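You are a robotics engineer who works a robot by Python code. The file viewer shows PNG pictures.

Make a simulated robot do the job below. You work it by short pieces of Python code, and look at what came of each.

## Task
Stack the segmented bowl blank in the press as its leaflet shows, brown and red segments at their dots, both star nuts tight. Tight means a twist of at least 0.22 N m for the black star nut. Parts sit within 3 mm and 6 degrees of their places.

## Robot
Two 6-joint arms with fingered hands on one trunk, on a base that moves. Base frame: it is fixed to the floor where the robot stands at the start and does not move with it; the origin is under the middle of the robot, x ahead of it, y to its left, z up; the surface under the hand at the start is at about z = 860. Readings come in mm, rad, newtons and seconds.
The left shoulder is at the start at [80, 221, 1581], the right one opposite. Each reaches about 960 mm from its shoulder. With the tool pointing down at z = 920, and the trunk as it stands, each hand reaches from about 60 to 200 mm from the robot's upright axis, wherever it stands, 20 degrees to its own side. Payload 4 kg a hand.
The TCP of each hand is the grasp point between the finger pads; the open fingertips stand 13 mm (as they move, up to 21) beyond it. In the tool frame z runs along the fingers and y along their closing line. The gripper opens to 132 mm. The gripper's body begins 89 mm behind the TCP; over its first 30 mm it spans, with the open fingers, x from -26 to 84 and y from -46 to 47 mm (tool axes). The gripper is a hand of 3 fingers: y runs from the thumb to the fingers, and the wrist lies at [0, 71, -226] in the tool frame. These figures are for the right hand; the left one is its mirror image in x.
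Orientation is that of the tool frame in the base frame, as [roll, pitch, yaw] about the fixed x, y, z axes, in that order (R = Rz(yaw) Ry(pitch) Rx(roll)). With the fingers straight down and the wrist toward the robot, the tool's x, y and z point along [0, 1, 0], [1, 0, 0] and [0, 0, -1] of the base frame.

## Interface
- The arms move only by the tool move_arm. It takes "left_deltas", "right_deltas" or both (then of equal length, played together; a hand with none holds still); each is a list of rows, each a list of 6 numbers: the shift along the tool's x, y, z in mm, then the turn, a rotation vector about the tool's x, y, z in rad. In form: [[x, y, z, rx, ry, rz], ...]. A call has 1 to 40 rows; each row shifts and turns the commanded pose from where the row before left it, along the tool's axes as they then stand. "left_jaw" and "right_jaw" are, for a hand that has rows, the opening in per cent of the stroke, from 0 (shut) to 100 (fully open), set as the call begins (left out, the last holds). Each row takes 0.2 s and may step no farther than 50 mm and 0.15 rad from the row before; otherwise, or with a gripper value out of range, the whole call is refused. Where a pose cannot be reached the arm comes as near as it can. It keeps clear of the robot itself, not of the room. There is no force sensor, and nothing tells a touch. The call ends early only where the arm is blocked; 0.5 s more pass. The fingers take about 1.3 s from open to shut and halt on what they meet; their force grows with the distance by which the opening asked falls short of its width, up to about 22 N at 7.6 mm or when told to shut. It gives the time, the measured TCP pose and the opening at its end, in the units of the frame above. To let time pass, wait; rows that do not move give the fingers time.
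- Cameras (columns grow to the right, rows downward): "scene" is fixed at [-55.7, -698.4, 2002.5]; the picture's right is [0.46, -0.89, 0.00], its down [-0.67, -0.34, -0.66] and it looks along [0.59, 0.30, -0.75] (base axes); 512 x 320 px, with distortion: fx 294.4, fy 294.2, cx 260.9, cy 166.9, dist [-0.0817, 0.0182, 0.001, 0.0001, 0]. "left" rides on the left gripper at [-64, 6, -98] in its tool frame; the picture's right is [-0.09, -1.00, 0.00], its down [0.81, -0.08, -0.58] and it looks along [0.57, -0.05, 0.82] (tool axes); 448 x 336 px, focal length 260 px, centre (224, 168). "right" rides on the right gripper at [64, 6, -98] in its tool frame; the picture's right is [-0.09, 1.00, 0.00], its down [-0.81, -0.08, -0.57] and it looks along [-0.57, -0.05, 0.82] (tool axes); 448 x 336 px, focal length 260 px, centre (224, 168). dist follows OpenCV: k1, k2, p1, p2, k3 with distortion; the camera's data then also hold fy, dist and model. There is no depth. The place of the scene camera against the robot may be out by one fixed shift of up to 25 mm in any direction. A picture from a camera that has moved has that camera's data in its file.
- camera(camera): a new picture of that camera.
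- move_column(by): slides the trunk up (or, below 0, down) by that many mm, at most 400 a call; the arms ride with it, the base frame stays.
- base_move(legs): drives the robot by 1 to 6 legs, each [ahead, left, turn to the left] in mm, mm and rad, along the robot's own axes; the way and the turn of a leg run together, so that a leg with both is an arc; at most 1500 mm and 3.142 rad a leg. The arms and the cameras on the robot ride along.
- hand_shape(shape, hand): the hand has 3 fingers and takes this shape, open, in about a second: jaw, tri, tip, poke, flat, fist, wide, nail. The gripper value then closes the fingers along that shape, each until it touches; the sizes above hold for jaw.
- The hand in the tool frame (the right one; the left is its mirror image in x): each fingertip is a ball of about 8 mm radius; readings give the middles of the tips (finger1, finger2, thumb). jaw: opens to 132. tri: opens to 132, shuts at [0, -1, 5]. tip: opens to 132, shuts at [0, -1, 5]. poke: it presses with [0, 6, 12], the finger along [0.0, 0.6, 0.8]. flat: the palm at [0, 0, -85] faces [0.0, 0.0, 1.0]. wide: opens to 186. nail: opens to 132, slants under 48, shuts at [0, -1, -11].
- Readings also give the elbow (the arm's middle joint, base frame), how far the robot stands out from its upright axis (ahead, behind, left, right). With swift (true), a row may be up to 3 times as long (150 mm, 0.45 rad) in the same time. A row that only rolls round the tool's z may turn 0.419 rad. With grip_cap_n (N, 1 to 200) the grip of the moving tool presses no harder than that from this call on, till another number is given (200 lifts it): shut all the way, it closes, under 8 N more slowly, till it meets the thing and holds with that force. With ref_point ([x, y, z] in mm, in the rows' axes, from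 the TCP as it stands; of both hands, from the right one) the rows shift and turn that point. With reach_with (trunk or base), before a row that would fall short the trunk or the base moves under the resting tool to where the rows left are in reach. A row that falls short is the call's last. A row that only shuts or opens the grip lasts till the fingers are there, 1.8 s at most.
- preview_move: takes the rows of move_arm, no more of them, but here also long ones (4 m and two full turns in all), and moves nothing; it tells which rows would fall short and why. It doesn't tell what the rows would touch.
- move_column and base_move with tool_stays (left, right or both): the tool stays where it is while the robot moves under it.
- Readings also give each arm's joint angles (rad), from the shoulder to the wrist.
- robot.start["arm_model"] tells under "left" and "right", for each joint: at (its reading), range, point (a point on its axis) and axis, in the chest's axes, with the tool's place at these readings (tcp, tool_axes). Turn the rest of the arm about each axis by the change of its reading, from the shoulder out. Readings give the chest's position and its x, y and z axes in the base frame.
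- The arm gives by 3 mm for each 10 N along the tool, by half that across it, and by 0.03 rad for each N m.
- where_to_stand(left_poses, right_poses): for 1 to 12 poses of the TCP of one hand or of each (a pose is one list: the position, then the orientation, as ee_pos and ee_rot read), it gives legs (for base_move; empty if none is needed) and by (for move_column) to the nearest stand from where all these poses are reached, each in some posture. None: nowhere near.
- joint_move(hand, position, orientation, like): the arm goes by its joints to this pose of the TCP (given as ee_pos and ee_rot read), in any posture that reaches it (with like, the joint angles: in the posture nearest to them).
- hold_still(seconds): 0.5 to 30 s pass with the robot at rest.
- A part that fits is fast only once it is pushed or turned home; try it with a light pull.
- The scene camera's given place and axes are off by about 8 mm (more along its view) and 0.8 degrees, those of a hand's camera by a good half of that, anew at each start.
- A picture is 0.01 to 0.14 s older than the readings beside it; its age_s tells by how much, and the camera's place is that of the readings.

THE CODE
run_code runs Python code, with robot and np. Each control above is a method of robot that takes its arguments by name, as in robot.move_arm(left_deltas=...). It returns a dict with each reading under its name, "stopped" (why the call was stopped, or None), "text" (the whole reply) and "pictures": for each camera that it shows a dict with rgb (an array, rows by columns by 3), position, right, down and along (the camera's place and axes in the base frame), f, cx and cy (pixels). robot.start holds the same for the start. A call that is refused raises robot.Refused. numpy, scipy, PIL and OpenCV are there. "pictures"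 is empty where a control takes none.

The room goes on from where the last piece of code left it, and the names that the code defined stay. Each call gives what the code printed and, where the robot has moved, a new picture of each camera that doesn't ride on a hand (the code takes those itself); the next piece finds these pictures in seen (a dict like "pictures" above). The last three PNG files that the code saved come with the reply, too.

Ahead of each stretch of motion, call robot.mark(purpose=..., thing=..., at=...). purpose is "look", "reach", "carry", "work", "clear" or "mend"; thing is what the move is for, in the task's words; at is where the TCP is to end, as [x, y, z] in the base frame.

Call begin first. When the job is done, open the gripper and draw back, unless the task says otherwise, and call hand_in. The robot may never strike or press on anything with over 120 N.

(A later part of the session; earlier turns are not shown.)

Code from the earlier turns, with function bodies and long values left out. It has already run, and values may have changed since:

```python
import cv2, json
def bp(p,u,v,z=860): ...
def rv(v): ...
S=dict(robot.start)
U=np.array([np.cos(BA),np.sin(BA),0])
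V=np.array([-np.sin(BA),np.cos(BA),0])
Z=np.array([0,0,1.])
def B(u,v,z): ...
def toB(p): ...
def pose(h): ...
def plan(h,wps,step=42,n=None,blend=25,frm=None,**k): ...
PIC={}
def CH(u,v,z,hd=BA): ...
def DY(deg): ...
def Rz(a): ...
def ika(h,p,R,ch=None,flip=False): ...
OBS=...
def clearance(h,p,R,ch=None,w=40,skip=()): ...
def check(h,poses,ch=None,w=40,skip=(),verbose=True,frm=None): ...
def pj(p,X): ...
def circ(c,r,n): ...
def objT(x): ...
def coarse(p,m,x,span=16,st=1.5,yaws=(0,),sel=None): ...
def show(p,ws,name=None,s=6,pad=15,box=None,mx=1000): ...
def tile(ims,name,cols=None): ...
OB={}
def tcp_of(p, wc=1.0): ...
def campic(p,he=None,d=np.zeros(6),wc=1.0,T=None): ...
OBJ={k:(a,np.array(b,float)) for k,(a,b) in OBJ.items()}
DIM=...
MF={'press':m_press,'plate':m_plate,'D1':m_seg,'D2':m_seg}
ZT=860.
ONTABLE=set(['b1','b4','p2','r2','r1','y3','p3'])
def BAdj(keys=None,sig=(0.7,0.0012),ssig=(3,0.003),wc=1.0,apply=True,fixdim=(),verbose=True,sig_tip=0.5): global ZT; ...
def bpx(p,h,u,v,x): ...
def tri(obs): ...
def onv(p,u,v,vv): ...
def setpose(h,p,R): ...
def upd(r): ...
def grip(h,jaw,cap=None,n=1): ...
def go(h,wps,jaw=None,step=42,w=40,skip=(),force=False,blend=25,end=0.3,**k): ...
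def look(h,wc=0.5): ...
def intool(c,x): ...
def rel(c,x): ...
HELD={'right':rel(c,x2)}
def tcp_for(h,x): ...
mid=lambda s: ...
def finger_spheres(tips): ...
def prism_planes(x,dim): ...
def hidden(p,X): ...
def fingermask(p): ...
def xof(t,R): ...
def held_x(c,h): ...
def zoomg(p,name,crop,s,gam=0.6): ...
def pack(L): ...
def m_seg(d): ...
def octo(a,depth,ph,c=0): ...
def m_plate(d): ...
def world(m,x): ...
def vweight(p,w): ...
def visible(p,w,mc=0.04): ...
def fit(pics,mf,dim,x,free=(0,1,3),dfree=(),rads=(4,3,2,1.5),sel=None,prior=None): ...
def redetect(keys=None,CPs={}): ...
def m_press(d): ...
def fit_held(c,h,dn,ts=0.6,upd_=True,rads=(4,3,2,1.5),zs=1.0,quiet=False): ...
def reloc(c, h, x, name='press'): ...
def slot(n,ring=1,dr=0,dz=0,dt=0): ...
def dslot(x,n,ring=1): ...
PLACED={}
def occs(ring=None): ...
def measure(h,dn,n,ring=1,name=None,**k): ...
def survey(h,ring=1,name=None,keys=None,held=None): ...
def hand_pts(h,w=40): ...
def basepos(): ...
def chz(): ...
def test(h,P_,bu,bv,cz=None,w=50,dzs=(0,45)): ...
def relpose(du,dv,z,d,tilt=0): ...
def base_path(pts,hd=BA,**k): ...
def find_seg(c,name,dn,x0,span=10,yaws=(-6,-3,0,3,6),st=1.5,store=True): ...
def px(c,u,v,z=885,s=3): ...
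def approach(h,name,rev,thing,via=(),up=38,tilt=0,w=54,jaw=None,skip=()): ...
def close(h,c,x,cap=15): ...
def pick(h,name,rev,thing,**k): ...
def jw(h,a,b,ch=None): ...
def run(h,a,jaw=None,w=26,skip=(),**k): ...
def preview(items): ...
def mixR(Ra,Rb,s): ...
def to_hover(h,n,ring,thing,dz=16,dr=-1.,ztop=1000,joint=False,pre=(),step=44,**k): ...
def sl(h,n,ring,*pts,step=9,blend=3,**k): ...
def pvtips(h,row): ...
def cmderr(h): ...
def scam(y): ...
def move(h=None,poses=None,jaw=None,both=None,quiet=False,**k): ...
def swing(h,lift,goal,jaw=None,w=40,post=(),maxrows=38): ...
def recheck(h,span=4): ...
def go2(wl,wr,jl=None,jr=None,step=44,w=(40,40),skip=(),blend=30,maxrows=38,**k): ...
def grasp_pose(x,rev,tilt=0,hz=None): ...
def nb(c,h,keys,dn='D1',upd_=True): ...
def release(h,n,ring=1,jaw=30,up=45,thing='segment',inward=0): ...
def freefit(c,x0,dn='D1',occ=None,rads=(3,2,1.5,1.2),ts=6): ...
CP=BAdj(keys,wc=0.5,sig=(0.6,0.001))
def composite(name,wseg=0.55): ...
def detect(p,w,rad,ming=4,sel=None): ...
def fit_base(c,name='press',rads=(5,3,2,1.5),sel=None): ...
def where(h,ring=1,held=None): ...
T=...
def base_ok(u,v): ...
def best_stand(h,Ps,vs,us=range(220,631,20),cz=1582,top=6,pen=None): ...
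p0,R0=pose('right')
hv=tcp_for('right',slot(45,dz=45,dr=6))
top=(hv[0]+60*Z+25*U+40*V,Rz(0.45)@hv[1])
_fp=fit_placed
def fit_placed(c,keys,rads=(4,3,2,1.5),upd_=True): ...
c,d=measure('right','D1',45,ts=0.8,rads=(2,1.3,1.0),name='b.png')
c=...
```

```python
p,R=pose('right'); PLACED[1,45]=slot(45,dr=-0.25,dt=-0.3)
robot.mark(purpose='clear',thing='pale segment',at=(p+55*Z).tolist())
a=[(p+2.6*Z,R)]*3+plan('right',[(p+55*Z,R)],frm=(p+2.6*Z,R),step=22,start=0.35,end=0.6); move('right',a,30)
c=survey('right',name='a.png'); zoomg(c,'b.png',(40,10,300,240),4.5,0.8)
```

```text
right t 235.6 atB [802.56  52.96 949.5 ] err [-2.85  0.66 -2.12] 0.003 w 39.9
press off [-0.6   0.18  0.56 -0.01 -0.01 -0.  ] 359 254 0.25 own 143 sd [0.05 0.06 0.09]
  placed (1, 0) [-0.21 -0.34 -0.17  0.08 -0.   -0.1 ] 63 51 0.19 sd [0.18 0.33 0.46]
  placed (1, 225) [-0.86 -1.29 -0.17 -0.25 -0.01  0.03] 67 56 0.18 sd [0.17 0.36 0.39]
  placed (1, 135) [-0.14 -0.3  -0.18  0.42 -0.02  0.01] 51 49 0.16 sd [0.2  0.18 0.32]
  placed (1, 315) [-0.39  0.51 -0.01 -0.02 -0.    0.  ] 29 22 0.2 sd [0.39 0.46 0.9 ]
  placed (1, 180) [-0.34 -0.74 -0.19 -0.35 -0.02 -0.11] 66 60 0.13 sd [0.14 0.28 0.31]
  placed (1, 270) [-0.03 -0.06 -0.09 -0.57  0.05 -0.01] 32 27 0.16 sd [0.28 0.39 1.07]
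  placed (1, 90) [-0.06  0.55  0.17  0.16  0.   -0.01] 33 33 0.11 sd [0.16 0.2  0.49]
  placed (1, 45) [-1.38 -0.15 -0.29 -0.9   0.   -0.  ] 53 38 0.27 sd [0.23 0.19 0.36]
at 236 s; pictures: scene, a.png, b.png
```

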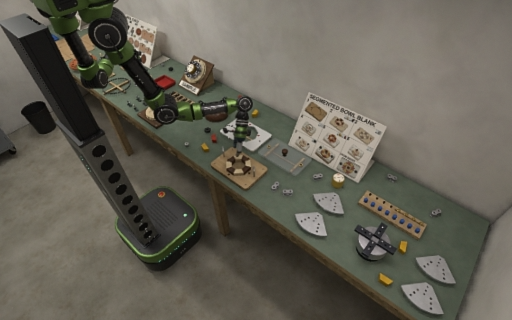

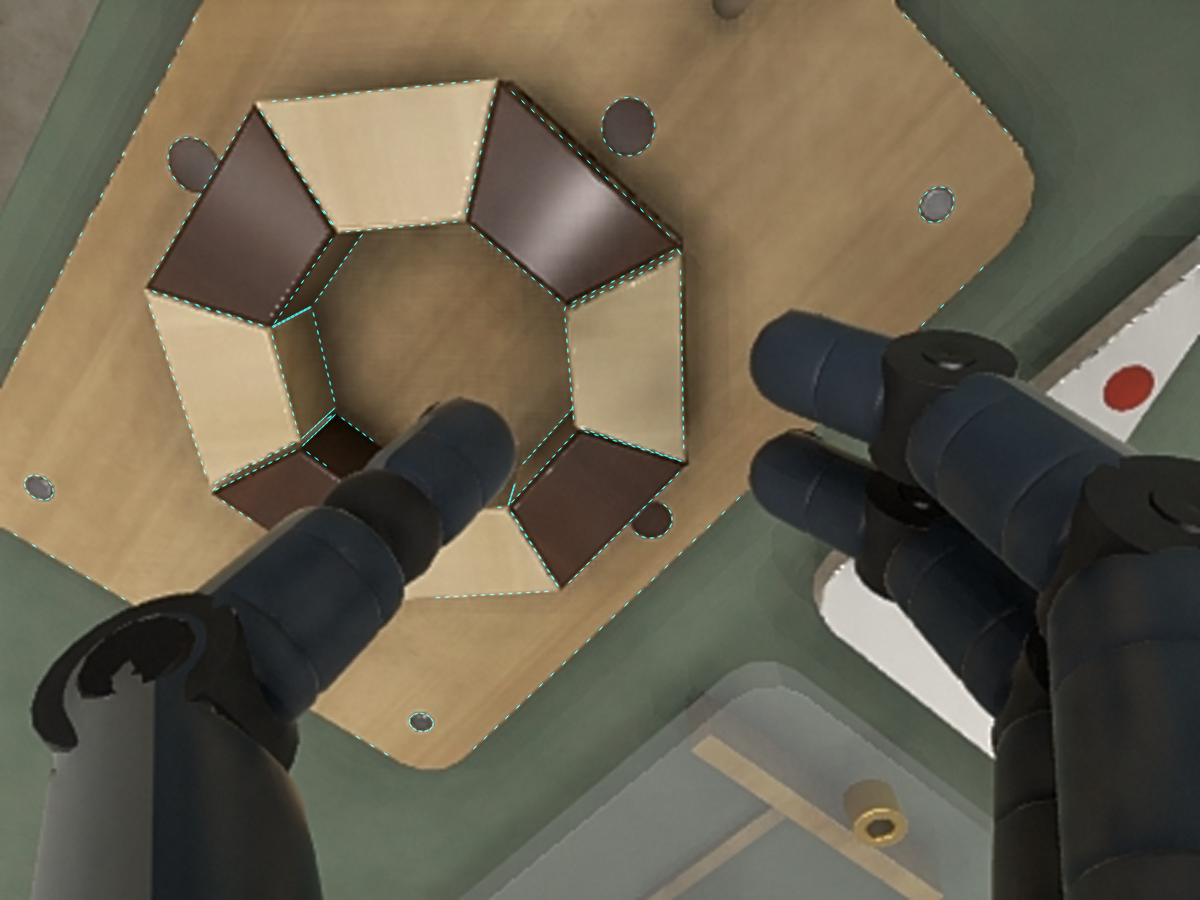

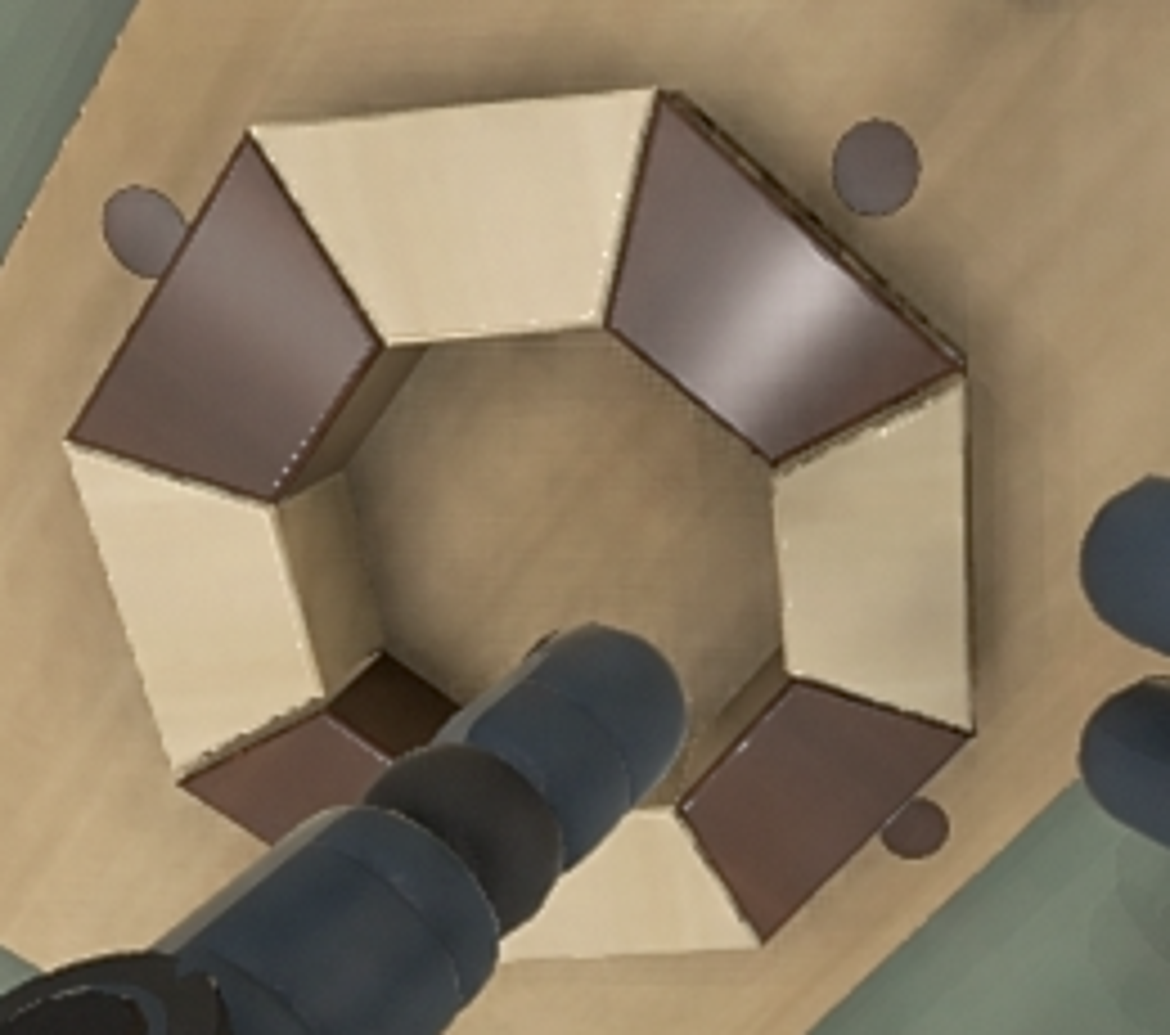

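```python
def m_ring(d):
    R,r,H=d; X,T=circ([0,0,0.4],R,28); n=X.copy(); n[:,2]=0; n/=R
    Xt,Tt=circ([0,0,H-0.2],R,28); Xi,Ti=circ([0,0,H-0.1],r,14)
    return pack([((X,T),n,n),((Xt,Tt),Z,Z),((Xi,Ti),Z,Z)])
MF['ring']=m_ring; DIM['ring']=np.array([11,4.3,15.])
cl=campic(PIC['l11'],wc=0.5); g0=px(cl,1238,248,875)
x=coarse(cl,m_ring(DIM['ring']),[g0[0],g0[1],ZT,0],5,0.7); x,d,i=fit([cl],m_ring,DIM['ring'],x,(0,1),range(3),rads=(3,2,1.5)); print(x,d,i['n'],i['inl'],i['sd']); ims=[show(cl,i['w'],s=10)]
DIM['ring']=d; OBJ['s2']=('ring',x); ONTABLE.add('s2'); OB['s2','l11']=i['ob'][0]
print('leaflet2 edge',px(cl,1280,3,861),px(cl,1343,90,861))
c1=dict(CP['l1'],nomask=True); g0=toB(bp(c1,448-627/2,336-347/2,875)); x=coarse(c1,m_ring(d),[g0[0],g0[1],ZT,0],6,0.7); x,_,i=fit([c1],m_ring,d,x,(0,1)); print(x,i['n'],i['inl']); OBJ['s1']=('ring',x); ims.append(show(c1,i['w'],s=10)); tile(ims,'a.png')
for k in range(6): OBS['leafb%d'%k]=[1070+k*24.5,1280,1212,1645,860+(k+1)*45]
def ring_pose(x,d,hz=None): R=DY(d); return B(x[0],x[1],ZT+(hz or HZS))-R@np.array([0,-2,0.]),R
HZS=16.5; g=ring_pose(OBJ['s2'][1],180); print(test('right',g,600,1100,w=44))
p0,R0=pose('right'); robot.mark(purpose='reach',thing='spacer',at=g[0].tolist())
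go('right',[(p0+55*Z+20*V,Rz(0.25)@R0),(B(870,330,1025),DY(120)),relpose(520,70,1020,180)],jaw=34,w=45,step=46)
base_path([(470,980),(600,1100)])
c=look('right'); x=coarse(c,m_ring(DIM['ring']),OBJ['s2'][1],6,0.7); x,d,i=fit([c,cl],m_ring,DIM['ring'],x,(0,1),range(3),rads=(3,2,1.5)); print(x,d,i['n'],i['inl'],i['sd']); show(c,i['w'],'b.png',box=(0,0,448,336),mx=1200);
```

```text
[1154.8  1168.29  859.65    0.  ] [10.98  4.48 15.88] 50 49 [0.53 0.15 0.13 0.16 0.71]
leaflet2 edge [1112.18 1214.8   861.  ] [1147.2  1214.56  861.  ]
[711.78 354.67 859.65   0.  ] 54 49
marg [0.24 0.55] q [-0.62  0.35  1.05 -0.52 -0.87 -2.29] clear (np.float64(1.710887402470462), 'leafb3', 36)
right rows 20 dq 0.11 margin 0.17 clear 41 ('rodL', 0, 1) q [-0.67, 0.25, 1.49, -0.45, -1.18, -2.42]
right t 240.8 atB [ 950.97  612.04 1021.9 ] err [0.01 0.32 1.9 ] 0.006 w 45.2
t 245.7 base [ 599.65 1097.61] -0.217 L [1000.05 1481.06 1020.2 ] R [1116.36 1174.46 1021.8 ]
[1156.1  1168.6   859.65    0.  ] [10.99  4.52 14.21] 94 84 [0.16 0.11 0.08 0.11 0.32]
at 246 s; pictures: scene, a.png, b.png
```

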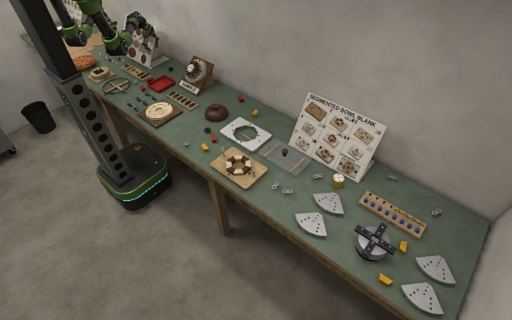

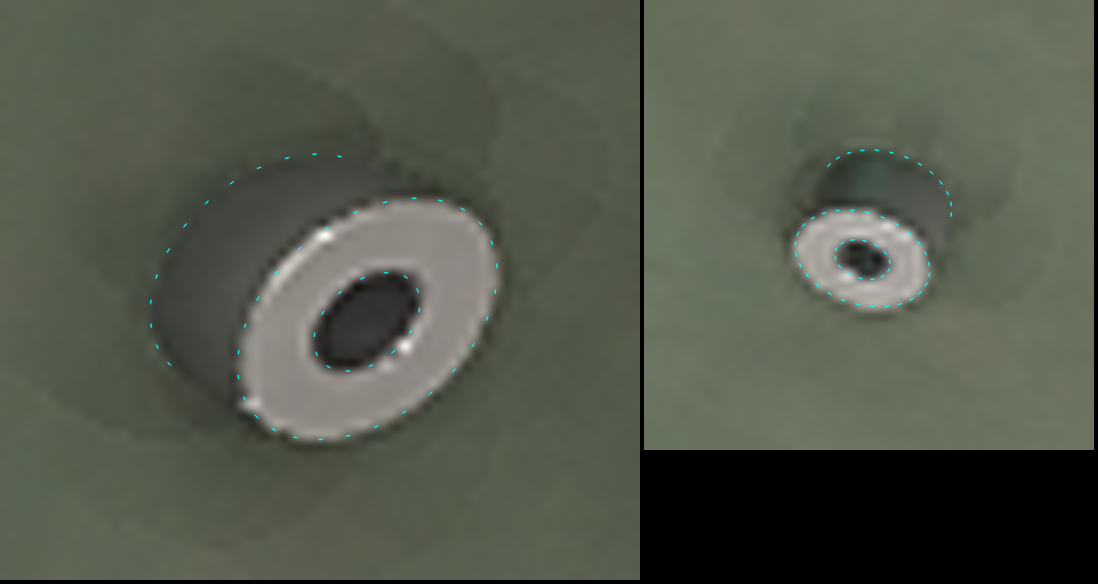

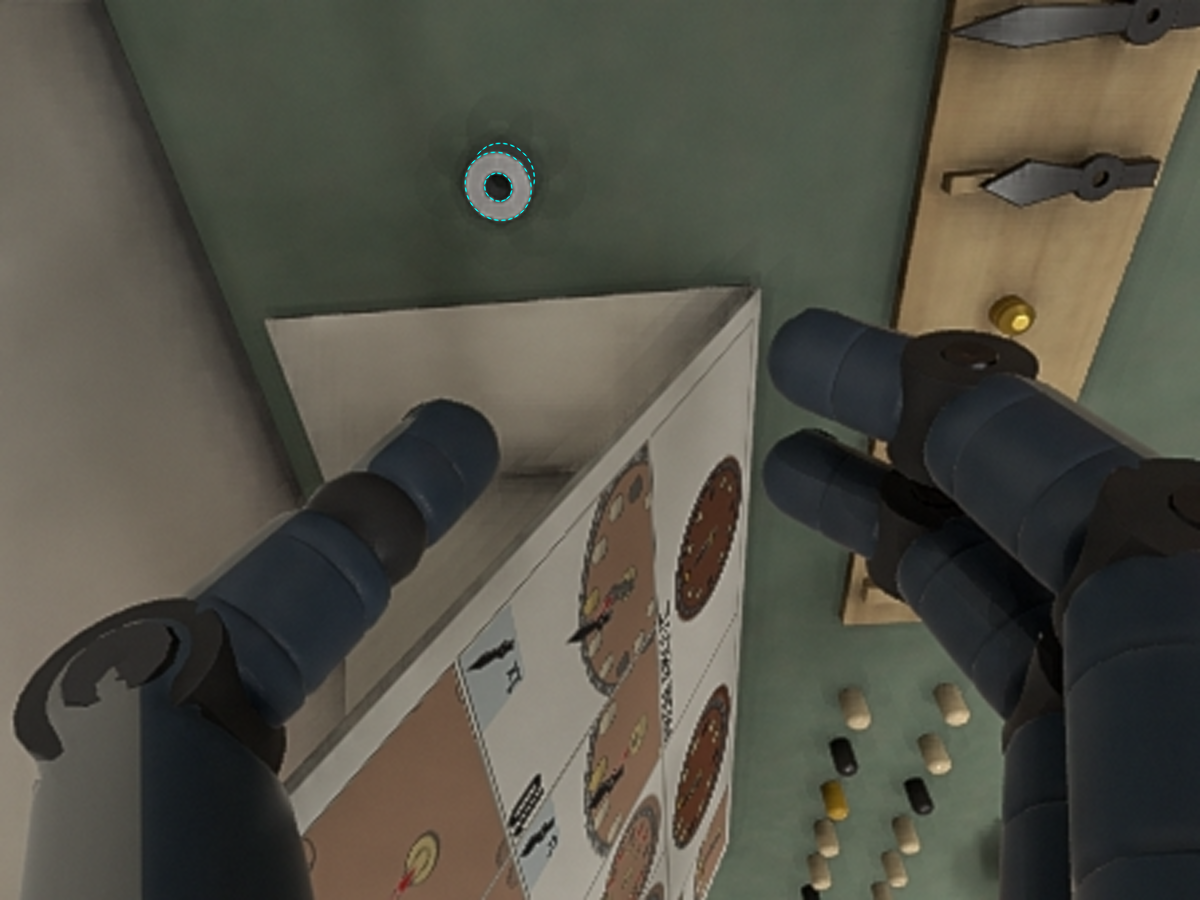

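```python
DIM['ring']=np.array([10.99,4.52,14.2])
show(c,world(m_ring(DIM['ring']),x),'a.png',box=(0,0,448,336),mx=1100)
```

```text
at 246 s; pictures: a.png
```

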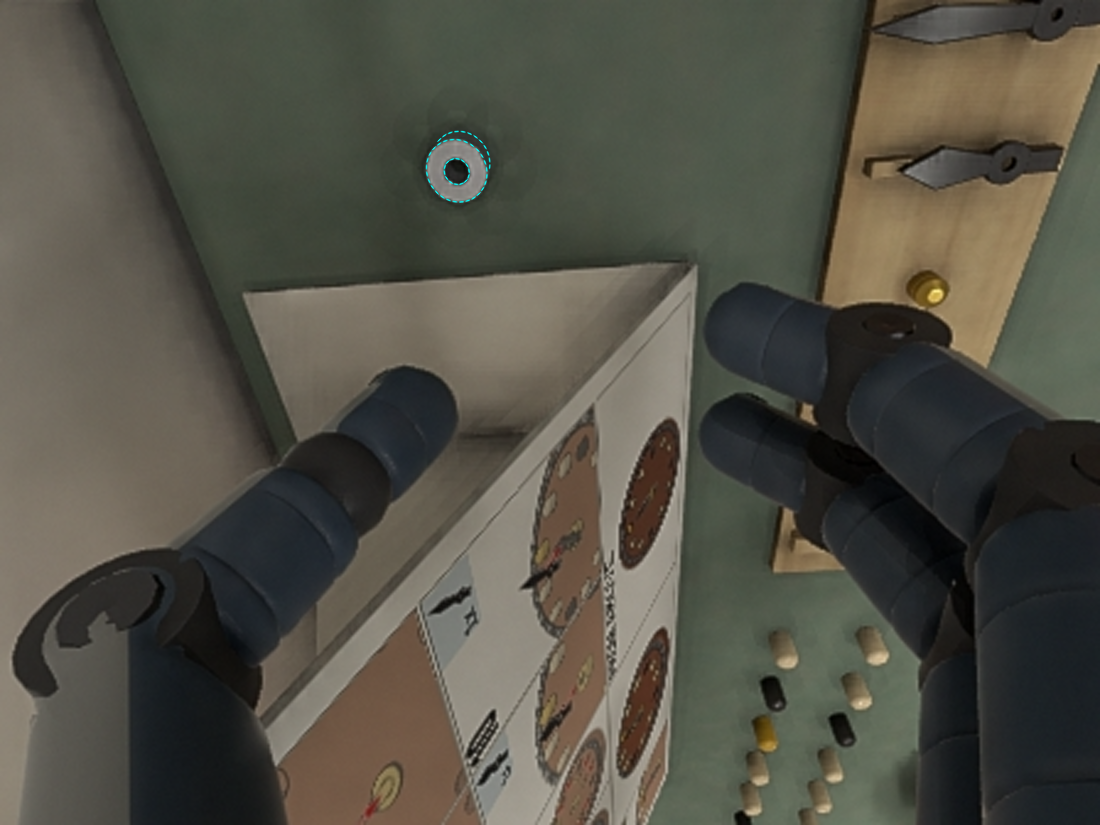

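```python
OBJ['s2']=('ring',x.copy()); HZS=15.8
def ring_pose(x,d,hz=None,ty=0,tx=0):
    R=DY(d)@rv([np.radians(tx),0,0])@rv([0,np.radians(ty),0]); cpt=B(x[0],x[1],ZT+(hz or HZS)-4.6)
    return cpt-R@np.array([0,-2,4.6]),R
g=ring_pose(x,180,ty=-4)
wl=[(g[0]+B(-6,-2,60)-B(0,0,0),g[1]),(g[0]+25*Z,g[1]),g]
a=plan('right',wl,step=22,blend=25,end=0.2); ok=check('right',a,w=45,skip=('table',)); print(ok,preview({'right':a}),len(a))
print([ (np.round(toB(p)).tolist(),round(clearance('right',p,R,w=45,skip=('table',))[0])) for p,R in a])
```

```text
right rows 10 dq 0.10 margin 0.27 clear 12 ('leafb3', 36, 8) q [-0.59, 0.39, 0.83, -0.54, -0.66, -2.19]
True True 10
[([1120.0, 1174.0, 1014.0], 23), ([1125.0, 1173.0, 999.0], 20), ([1132.0, 1171.0, 980.0], 17), ([1138.0, 1169.0, 962.0], 19), ([1145.0, 1168.0, 943.0], 18), ([1150.0, 1167.0, 924.0], 17), ([1153.0, 1168.0, 905.0], 13), ([1154.0, 1168.0, 889.0], 12), ([1154.0, 1168.0, 879.0], 12), ([1154.0, 1168.0, 875.0], 12)]
at 246 s; pictures: scene
```

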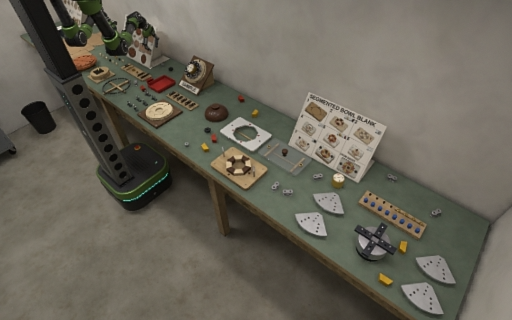

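```python
robot.mark(purpose='reach',thing='spacer',at=g[0].tolist())
move('right',a,None)
c=look('right')
def find_ring(c,name,span=5,store=True):
    x0=OBJ[name][1].copy(); x=coarse(c,m_ring(DIM['ring']),x0,span,1); x,_,i=fit([c],m_ring,DIM['ring'],x,(0,1),rads=(4,3,2)); 
    x,_,i=fit([c],m_ring,DIM['ring'],x,(0,1,2),rads=(2,1.5),prior=lambda x:np.r_[(x[2]-ZT)/1.0])
    print(name,x,i['n'],i['inl'],i['med'],'in tool',rel(c,x)[0]); return x,i
x,i=find_ring(c,'s2'); print(S['right_fingertips']); show(c,i['w'],'a.png',box=(0,0,448,336),mx=1000)
```

```text
right t 248.2 atB [1152.87 1166.89  875.7 ] err [-1.24 -1.4   0.26] 0.005 w 45.2
s2 [1155.74 1168.56  860.42    0.  ] 49 40 0.22 in tool [-0.47 -2.51 15.92]
[[12.4, 30.0, 5.1], [-12.0, 30.2, 5.0], [-0.4, -32.5, 3.9]]
at 248 s; pictures: scene, a.png
```

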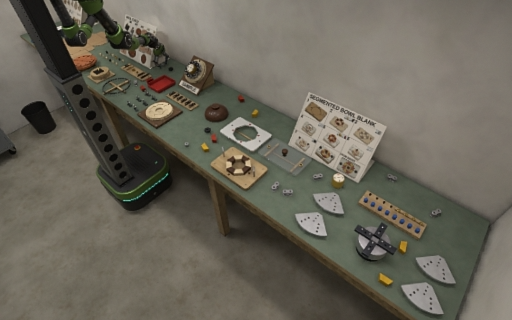

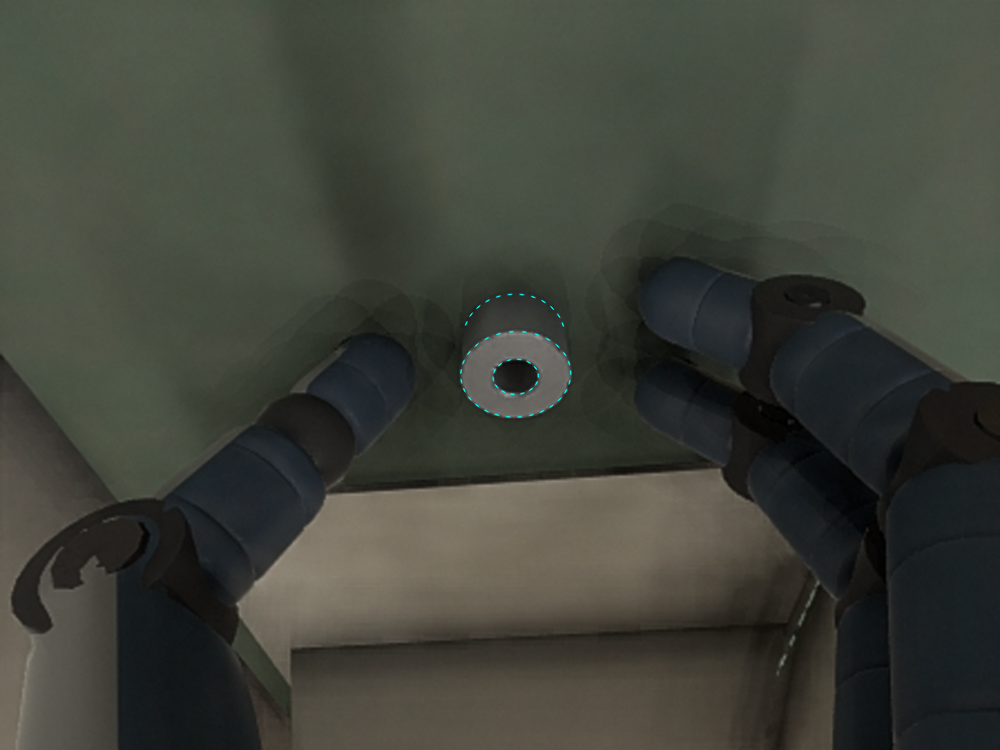

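```python
HELD['right']=rel(c,x); grip('right',0,cap=8)
def fit_ring_held(c,h,rads=(4,3,2,1.5),ts=2,zs=1.0,upd_=True):
    x0=held_x(c,h); x,_,i=fit([c],m_ring,DIM['ring'],x0,(0,1,2,4,5),rads=rads,prior=lambda x:np.r_[(x[4:6]-x0[4:6])/ts,(x[2]-x0[2])/zs])
    if upd_: HELD[h]=rel(c,x)
    print('held',x,'in tool',rel(c,x)[0],'change',x-x0,i['n'],i['inl'],i['med']); return x,i
c=look('right'); x,i=fit_ring_held(c,'right'); show(c,i['w'],'a.png',box=(100,60,360,260),mx=1000)
```

```text
grip right t 250.4 w 14.5 [[11.7, 13.0, 4.4], [-11.3, 14.6, 5.9], [0.0, -17.0, 3.8]] [1152.96 1166.91  875.7 ]
held [1153.19 1168.67  860.79    0.06   -0.41   -0.56] in tool [-0.61  0.16 15.62] change [-2.67  0.12  0.31  0.   -0.42 -0.55] 39 34 0.14
at 250 s; pictures: scene, a.png
```

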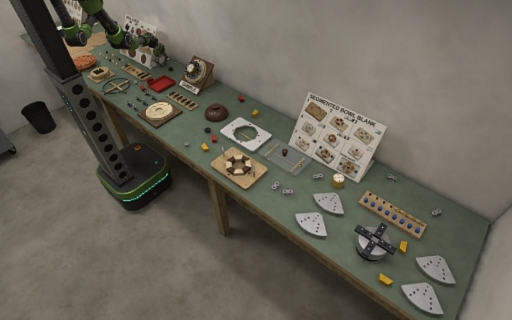

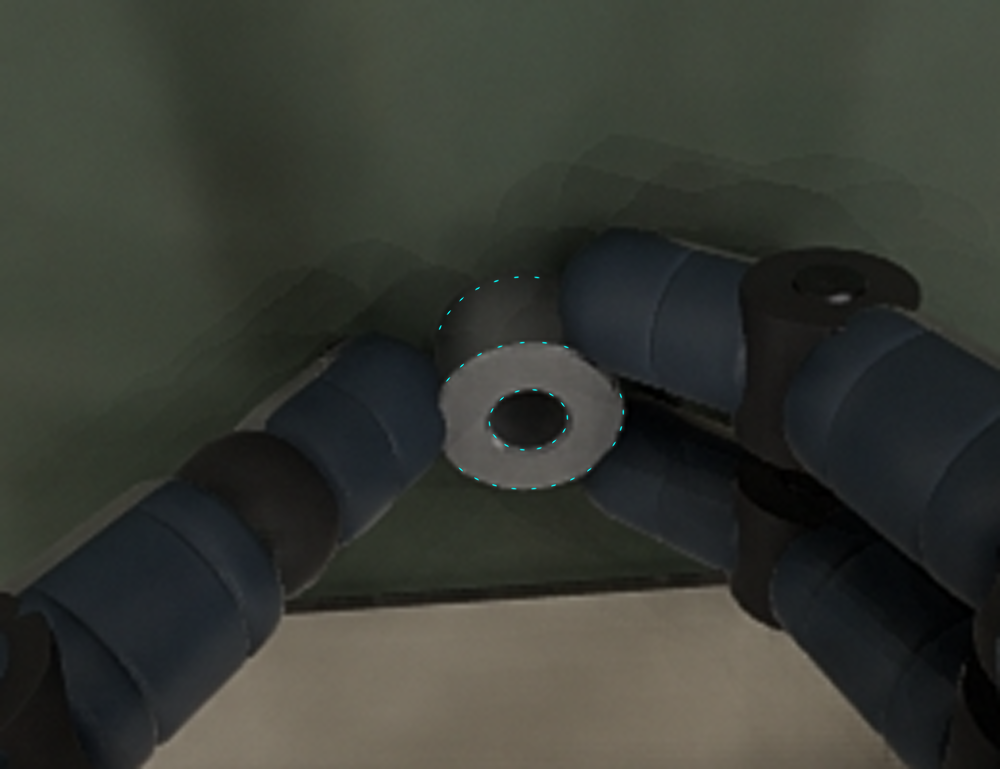

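```python
PX=OBJ['press'][1]; RODL=np.array([PX[0],PX[1]+103.3]); RODR=np.array([PX[0],PX[1]-103.3]); ZB=PX[2]
def mins(h,Ps,u,v): return min(ika(h,p,R,CH(u,v,1582))[1] for p,R in Ps)
Rr=[tcp_for('right',np.r_[RODR,z,0]) for z in (ZB,960)]
pl=[(B(970.8,154.7,z),DY(180)) for z in (880,960)]+[(B(770.6,19.7,z),DY(180)) for z in (890,990)]
lid=[(B(970,-110,z),DY(180)) for z in (930,1000)]
for u,v in [(300,20),(340,20),(380,20),(300,80),(340,80),(380,80),(340,130),(380,130),(410,130)]:
    s=[(d,round(min(mins('left',[ring_pose(OBJ['s1'][1],d)],u,v),9),2)) for d in (60,90,120,150,180)]
    r=[(d,round(mins('left',[(B(*RODL,z),DY(d)) for z in (897,985)],u,v),2)) for d in (130,150,165,180)]
    print((u,v),base_ok(u,v),'rodR %.2f plate %.2f lid %.2f'%(mins('right',Rr,u,v),mins('right',pl,u,v),mins('right',lid,u,v)),'s1',s,'rodL',r)
```

```text
(300, 20) True rodR 0.23 plate -0.75 lid 0.08 s1 [(60, np.float64(0.08)), (90, np.float64(0.28)), (120, np.float64(0.58)), (150, np.float64(0.93)), (180, np.float64(0.48))] rodL [(130, np.float64(0.62)), (150, np.float64(0.19)), (165, np.float64(-0.1)), (180, np.float64(0.27))]
(340, 20) True rodR 0.28 plate -0.49 lid 0.09 s1 [(60, np.float64(0.04)), (90, np.float64(0.24)), (120, np.float64(0.53)), (150, np.float64(0.89)), (180, np.float64(0.57))] rodL [(130, np.float64(0.6)), (150, np.float64(0.15)), (165, np.float64(-0.05)), (180, np.float64(0.32))]
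(380, 20) True rodR 0.34 plate -0.25 lid 0.10 s1 [(60, np.float64(0.02)), (90, np.float64(0.21)), (120, np.float64(0.49)), (150, np.float64(0.82)), (180, np.float64(0.7))] rodL [(130, np.float64(0.58)), (150, np.float64(0.11)), (165, np.float64(0.01)), (180, np.float64(0.39))]
(300, 80) True rodR 0.02 plate -0.50 lid -0.07 s1 [(60, np.float64(0.12)), (90, np.float64(0.36)), (120, np.float64(0.68)), (150, np.float64(0.93)), (180, np.float64(0.18))] rodL [(130, np.float64(0.46)), (150, np.float64(-0.0)), (165, np.float64(0.09)), (180, np.float64(0.43))]
(340, 80) True rodR 0.04 plate -0.23 lid -0.06 s1 [(60, np.float64(0.1)), (90, np.float64(0.33)), (120, np.float64(0.65)), (150, np.float64(0.83)), (180, np.float64(0.25))] rodL [(130, np.float64(0.42)), (150, np.float64(-0.06)), (165, np.float64(0.15)), (180, np.float64(0.49))]
(380, 80) True rodR 0.07 plate 0.02 lid -0.06 s1 [(60, np.float64(0.08)), (90, np.float64(0.31)), (120, np.float64(0.62)), (150, np.float64(0.74)), (180, np.float64(0.34))] rodL [(130, np.float64(0.36)), (150, np.float64(-0.13)), (165, np.float64(0.23)), (180, np.float64(0.57))]
(340, 130) True rodR -0.10 plate -0.05 lid -0.09 s1 [(60, np.float64(0.16)), (90, np.float64(0.43)), (120, np.float64(0.77)), (150, np.float64(0.8)), (180, np.float64(-0.11))] rodL [(130, np.float64(0.27)), (150, np.float64(-0.07)), (165, np.float64(0.29)), (180, np.float64(0.61))]
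(380, 130) True rodR -0.09 plate 0.21 lid -0.09 s1 [(60, np.float64(0.15)), (90, np.float64(0.41)), (120, np.float64(0.76)), (150, np.float64(0.7)), (180, np.float64(-0.1))] rodL [(130, np.float64(0.2)), (150, np.float64(0.02)), (165, np.float64(0.38)), (180, np.float64(0.68))]
(410, 130) True rodR -0.08 plate 0.40 lid -0.09 s1 [(60, np.float64(0.15)), (90, np.float64(0.4)), (120, np.float64(0.71)), (150, np.float64(0.63)), (180, np.float64(-0.09))] rodL [(130, np.float64(0.14)), (150, np.float64(0.09)), (165, np.float64(0.45)), (180, np.float64(0.67))]
at 250 s; pictures: none, as the robot has not moved
```

```python
ST=(320,20); b=basepos()
p,R=pose('right'); hv=tcp_for('right',np.r_[RODR,995,0]); sh=B(b[0]-ST[0],b[1]-ST[1],0)-B(0,0,0)
carry=(hv[0]+sh,hv[1]); print(toB(carry[0]))
robot.mark(purpose='carry',thing='spacer',at=hv[0].tolist())
go('right',[(p+40*Z,R),(B(1125,1135,975),R),carry],step=40,w=20,skip=('table',),blend=35)
base_path([(470,980),ST])
cl=look('left'); cr=look('right')
x,i=find_ring(cl,'s1',span=8); xr,ir=fit_ring_held(cr,'right')
tile([show(cl,i['w'],box=(0,0,448,336),mx=800),show(cr,ir['w'],box=(0,0,448,336),mx=800)],'a.png')
```

```text
[1050.59  992.26 1010.53]
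right rows 9 dq 0.21 margin 0.22 clear 13 ('leafb3', 36, 0) q [-0.3, -0.17, 1.94, -0.16, -1.09, -2.78]
right t 252.8 atB [1052.29  993.61 1009.5 ] err [ 1.69  1.35 -1.03] 0.007 w 14.2
t 259.6 base [322.38   5.81] -0.224 L [ 724.47  382.57 1020.6 ] R [ 774.   -105.58 1007.3 ]
s1 [710.49 353.13 859.45   0.  ] 51 47 0.14 in tool [ 25.58 -21.06 160.  ]
held [ 773.99 -102.46  992.04   -0.39   -1.2    -0.26] in tool [-1.18  0.04 15.85] change [ 0.12  0.58 -0.19  0.   -1.36 -0.37] 31 18 0.38
at 260 s; pictures: scene, a.png
```

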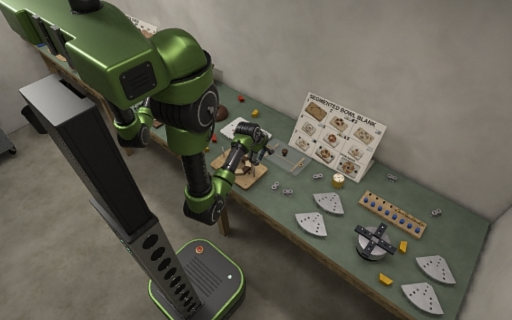

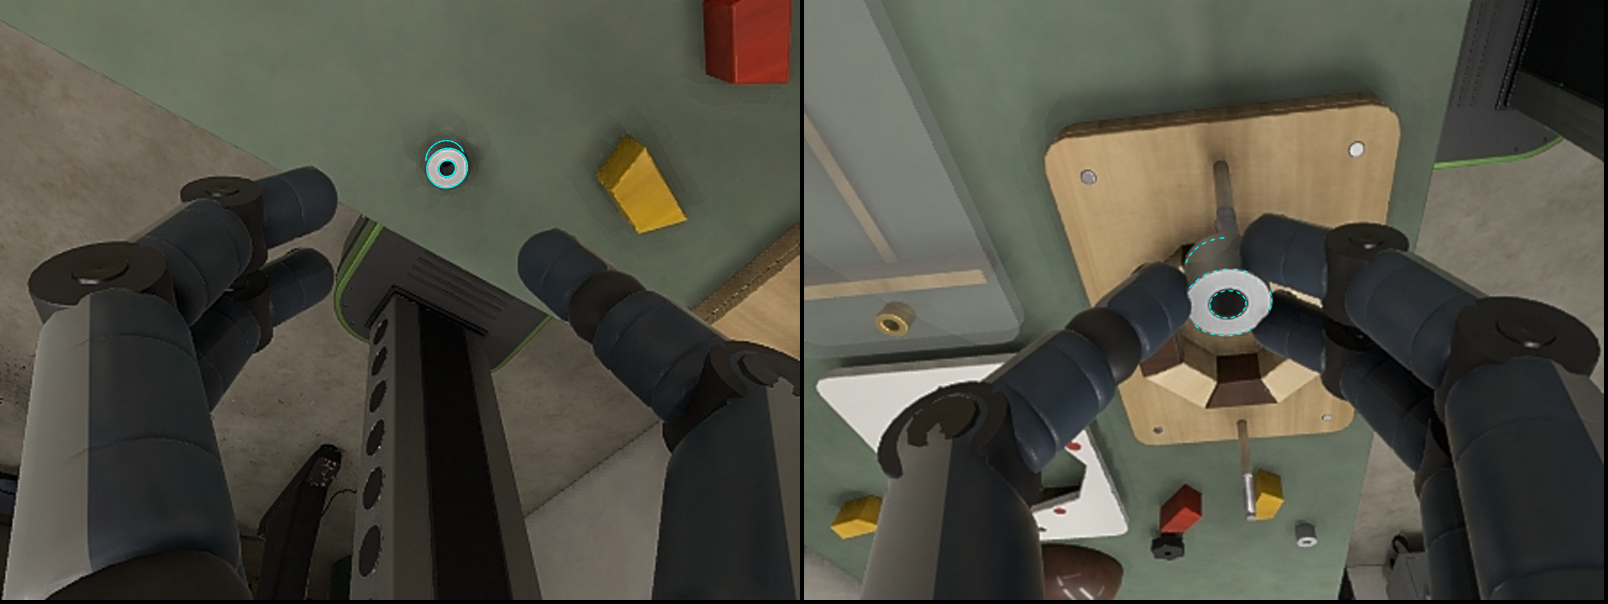

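```python
cr['occ']=occs(); xp,ip=fit_base(cr,'press'); cr2=reloc(cr,'right',xp,'press')
def rodpts(uv,r=3.5,z0=881.06,z1=954):
    return np.array([B(uv[0],uv[1],z) for z in np.linspace(z0,z1,12)])
def drawpts(c,P,box,s=8,col=(0,255,255),gam=0.8,circles=()):
    lo=np.array(box[:2]); im=(255*(c['rgb'][box[1]:box[3],box[0]:box[2]]/255.)**gam).astype(np.uint8); im=cv2.resize(np.ascontiguousarray(im),None,fx=s,fy=s,interpolation=cv2.INTER_CUBIC)
    if len(P):
        for a in (pj(c,np.array(P))-lo)*s-.5: cv2.circle(im,tuple((a*16).astype(int).tolist()),20,col,-1,cv2.LINE_AA,4)
    return im
def circ3(uv,z,r,n=16): return np.array([B(uv[0]+r*np.cos(t),uv[1]+r*np.sin(t),z) for t in np.linspace(0,2*np.pi,n,endpoint=False)])
P=np.vstack([rodpts(RODR),rodpts(RODL),circ3(RODR,ZB,3.5),circ3(RODL,954,3.5),circ3(RODL,ZB,3.5)])
tile([drawpts(cr2,P,(205,80,275,170),9),drawpts(cr2,P,(215,225,280,305),10)],'a.png')
```

```text
press off [ 0.77  0.11 -1.19  0.03  0.01 -0.  ] 198 146 0.23 own 127 sd [0.12 0.16 0.23]
at 260 s; pictures: a.png
```

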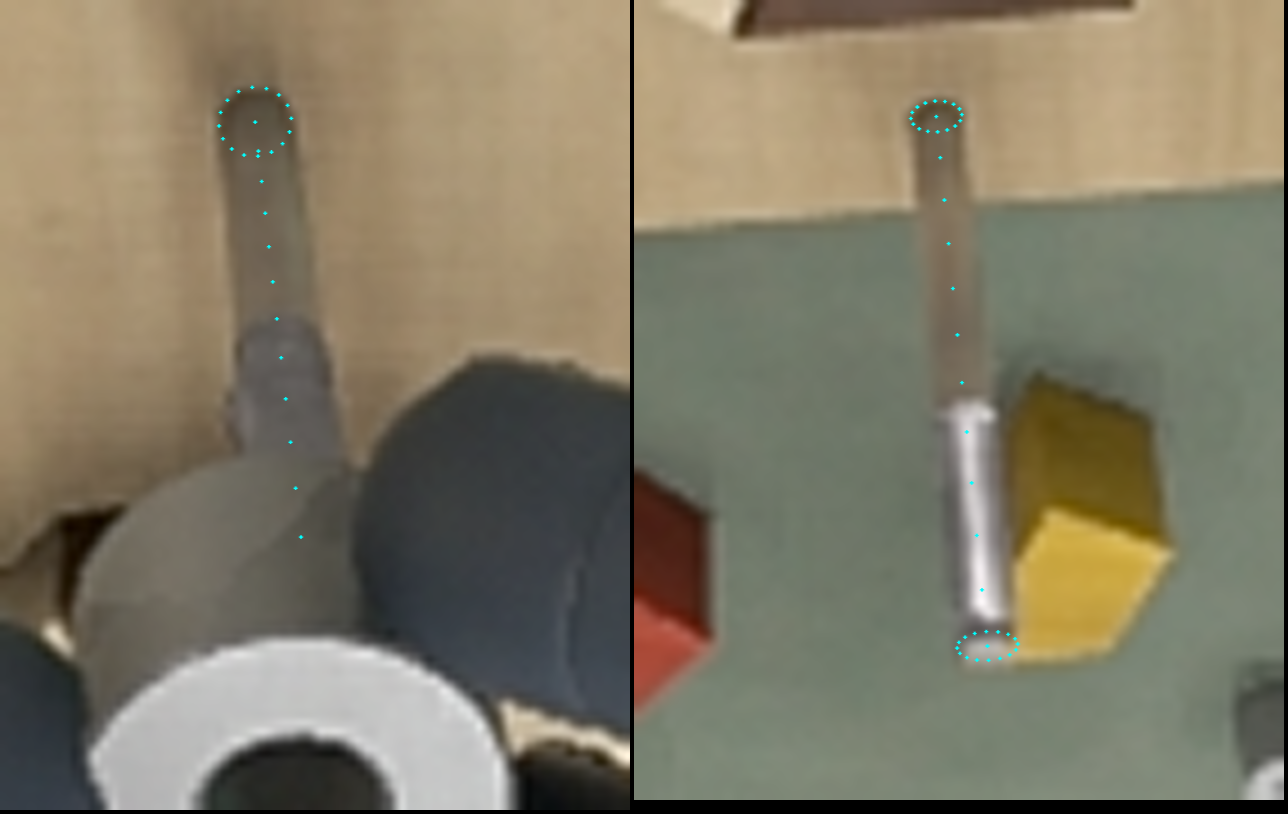

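```python
x_,i_=fit_ring_held(c,'right',ts=0.7,upd_=False)
HELD['right']=rel(c,np.array([1153.19,1168.67,860.79,0.06,-0.41,-0.56]))
xr,ir=fit_ring_held(cr2,'right',rads=(1.5,1.2,1),ts=0.5,zs=0.4)
OBJ['s1']=('ring',x.copy()); gl=ring_pose(x,125)
hv=tcp_for('right',np.r_[RODR,961,0])
robot.mark(purpose='reach',thing='spacer',at=gl[0].tolist())
go2([(gl[0]+55*Z,gl[1]),gl],[(hv[0]+14*Z,hv[1]),hv],step=22,w=(48,20),skip=('table','rodR'),blend=20)
cl=look('left'); x,i=find_ring(cl,'s1')
def spacer_meas(h,rod,name=None):
    c=look(h); xr,ir=fit_ring_held(c,h,rads=(1.5,1.2,1),ts=0.4,zs=0.3); c['occ']=occs(); xp,ip=fit_base(c,'press'); c=reloc(c,h,xp,'press')
    xh=held_x(c,h); t,R=objT(xh); top=toB(t+R@[0,0,14.2]); print('>> bottom off',xh[:2]-rod,'top off',top[:2]-rod,'z',xh[2],'above board',xh[2]-ZB,'tilt',xh[4:]); return c,xh
cr,xh=spacer_meas('right',RODR)
P=np.vstack([rodpts(RODR),circ3(RODR,ZB,3.5),circ3(RODR,954,3.5)])
tile([show(cl,i['w'],box=(0,0,448,336),mx=700),show(cr,world(m_ring(DIM['ring']),xh),box=(170,50,300,200),mx=700),drawpts(cr,P,(170,50,300,200),5)],'a.png')
```

```text
held [1153.33 1167.94  861.37    0.05   -1.46   -1.05] in tool [ 0.08  0.02 15.  ] change [ 0.02 -1.31  0.77  0.    0.31 -0.12] 41 34 0.2
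held [ 773.03 -102.85  993.49   -0.42    0.22    0.12] in tool [-0.9   0.17 15.59] change [-0.    0.29  0.06  0.    0.07  0.01] 17 16 0.14
left rows 10 dq 0.07 margin 0.16 clear 126 ('bowl', 34, 9) q [0.61, -0.1, 1.47, 0.71, -1.42, 1.44]
right rows 10 dq 0.01 margin 0.23 clear 130 ('knob', 28, 9) q [-0.36, -0.16, 1.82, -0.21, -1.0, -2.7]
hands apart 362 step 22
left t 262.1 atB [710.51 354.07 874.5 ] err [ 1.16 -0.7  -0.95] 0.003 w 47.8
right t 262.1 atB [770.07 -85.55 977.4 ] err [-0.88  0.06  0.92] 0.005 w 14.4
s1 [711.03 352.3  859.86   0.  ] 48 34 0.32 in tool [ 0.92 -2.4  14.96]
held [769.19 -83.54 962.18  -0.01   0.12   0.3 ] in tool [-0.89  0.19 15.58] change [-0.02 -0.    0.    0.    0.01  0.03] 18 16 0.17
press off [-0.05  0.67  0.13 -0.01 -0.01  0.01] 242 187 0.19 own 125 sd [0.1  0.12 0.16]
>> bottom off [-1.38 -0.63] top off [-1.31 -0.67] z 962.0296461461766 above board 80.96849307846435 tilt [0.12 0.29]
at 262 s; pictures: scene, a.png
```

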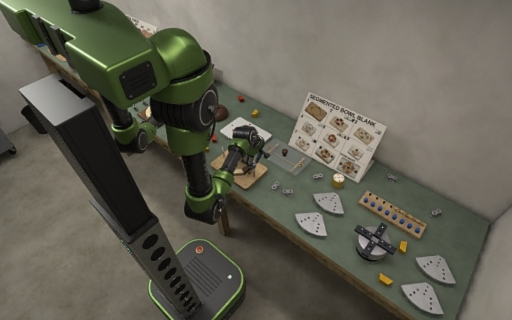

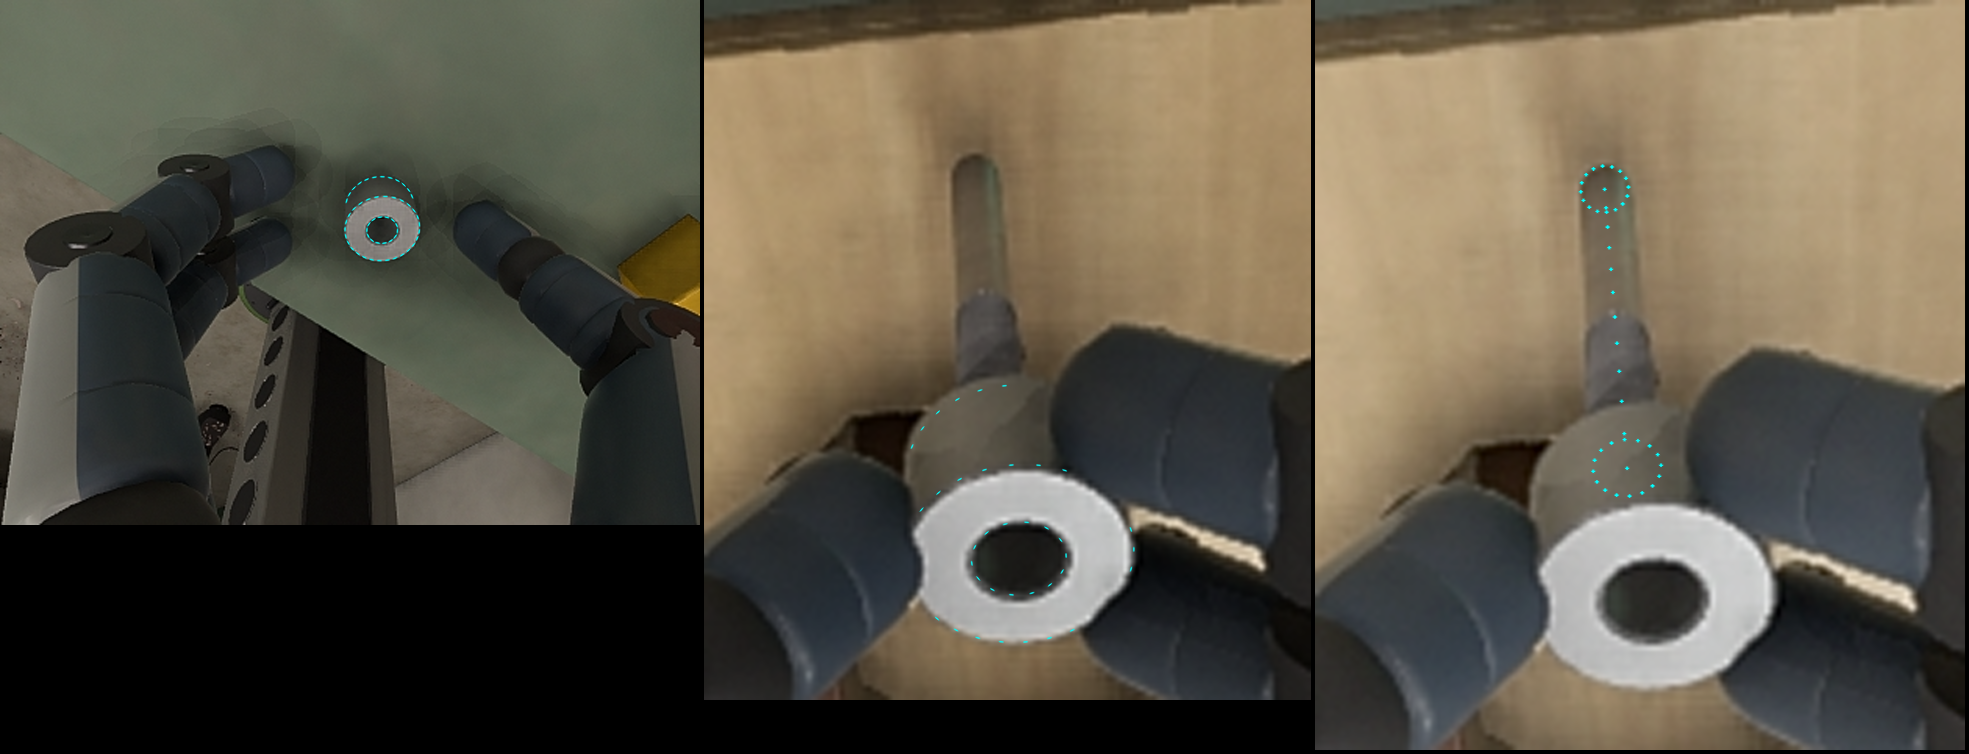

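```python
for rads,ts,zs in [((3,2.5,2,1.5),3,1.0),((3,2.5,2,1.5),1,0.5),((3,2.5,2,1.5),6,3)]:
    xr,ir=fit_ring_held(cr,'right',rads=rads,ts=ts,zs=zs,upd_=False); t,R=objT(xr); print('   top in tool',cr['T'][1].T@(t+R@[0,0,14.2]-cr['T'][0]),'mid',cr['T'][1].T@(t+R@[0,0,11]-cr['T'][0]))
print(S['right_fingertips'])
xr,ir=fit_ring_held(cr,'right',rads=(3,2.5,2,1.5),ts=3,zs=1,upd_=False)
tile([show(cr,ir['w'],box=(200,110,280,200),s=10,mx=900),show(c,world(m_ring(DIM['ring']),held_x(c,'right')),box=(200,110,280,200),s=10,mx=900)],'a.png')
```

```text
held [769.36 -84.06 961.87   0.01  -1.58  -0.09] in tool [-1.05  0.08 15.76] change [ 0.11  0.16 -0.16  0.   -1.7  -0.38] 31 16 0.48
   top in tool [-2.49  0.31  1.63] mid [-2.16  0.25  4.81]
held [769.32 -83.79 961.81   0.01  -0.82   0.13] in tool [-1.31  0.12 15.84] change [ 0.07  0.43 -0.22  0.   -0.94 -0.16] 31 19 0.41
   top in tool [-2.57  0.29  1.7 ] mid [-2.28  0.25  4.88]
held [769.5  -86.13 963.55   0.01  -3.91  -0.41] in tool [ 0.89 -0.03 13.92] change [ 0.24 -1.91  1.52  0.   -4.04 -0.7 ] 43 20 0.62
   top in tool [-1.12  0.27 -0.13] mid [-0.67  0.21  3.04]
[[11.6, 11.9, 5.0], [-12.6, 13.5, 5.5], [0.0, -17.0, 3.8]]
held [769.36 -84.06 961.87   0.01  -1.58  -0.09] in tool [-1.05  0.08 15.76] change [ 0.11  0.16 -0.16  0.   -1.7  -0.38] 31 16 0.48
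at 262 s; pictures: a.png
```

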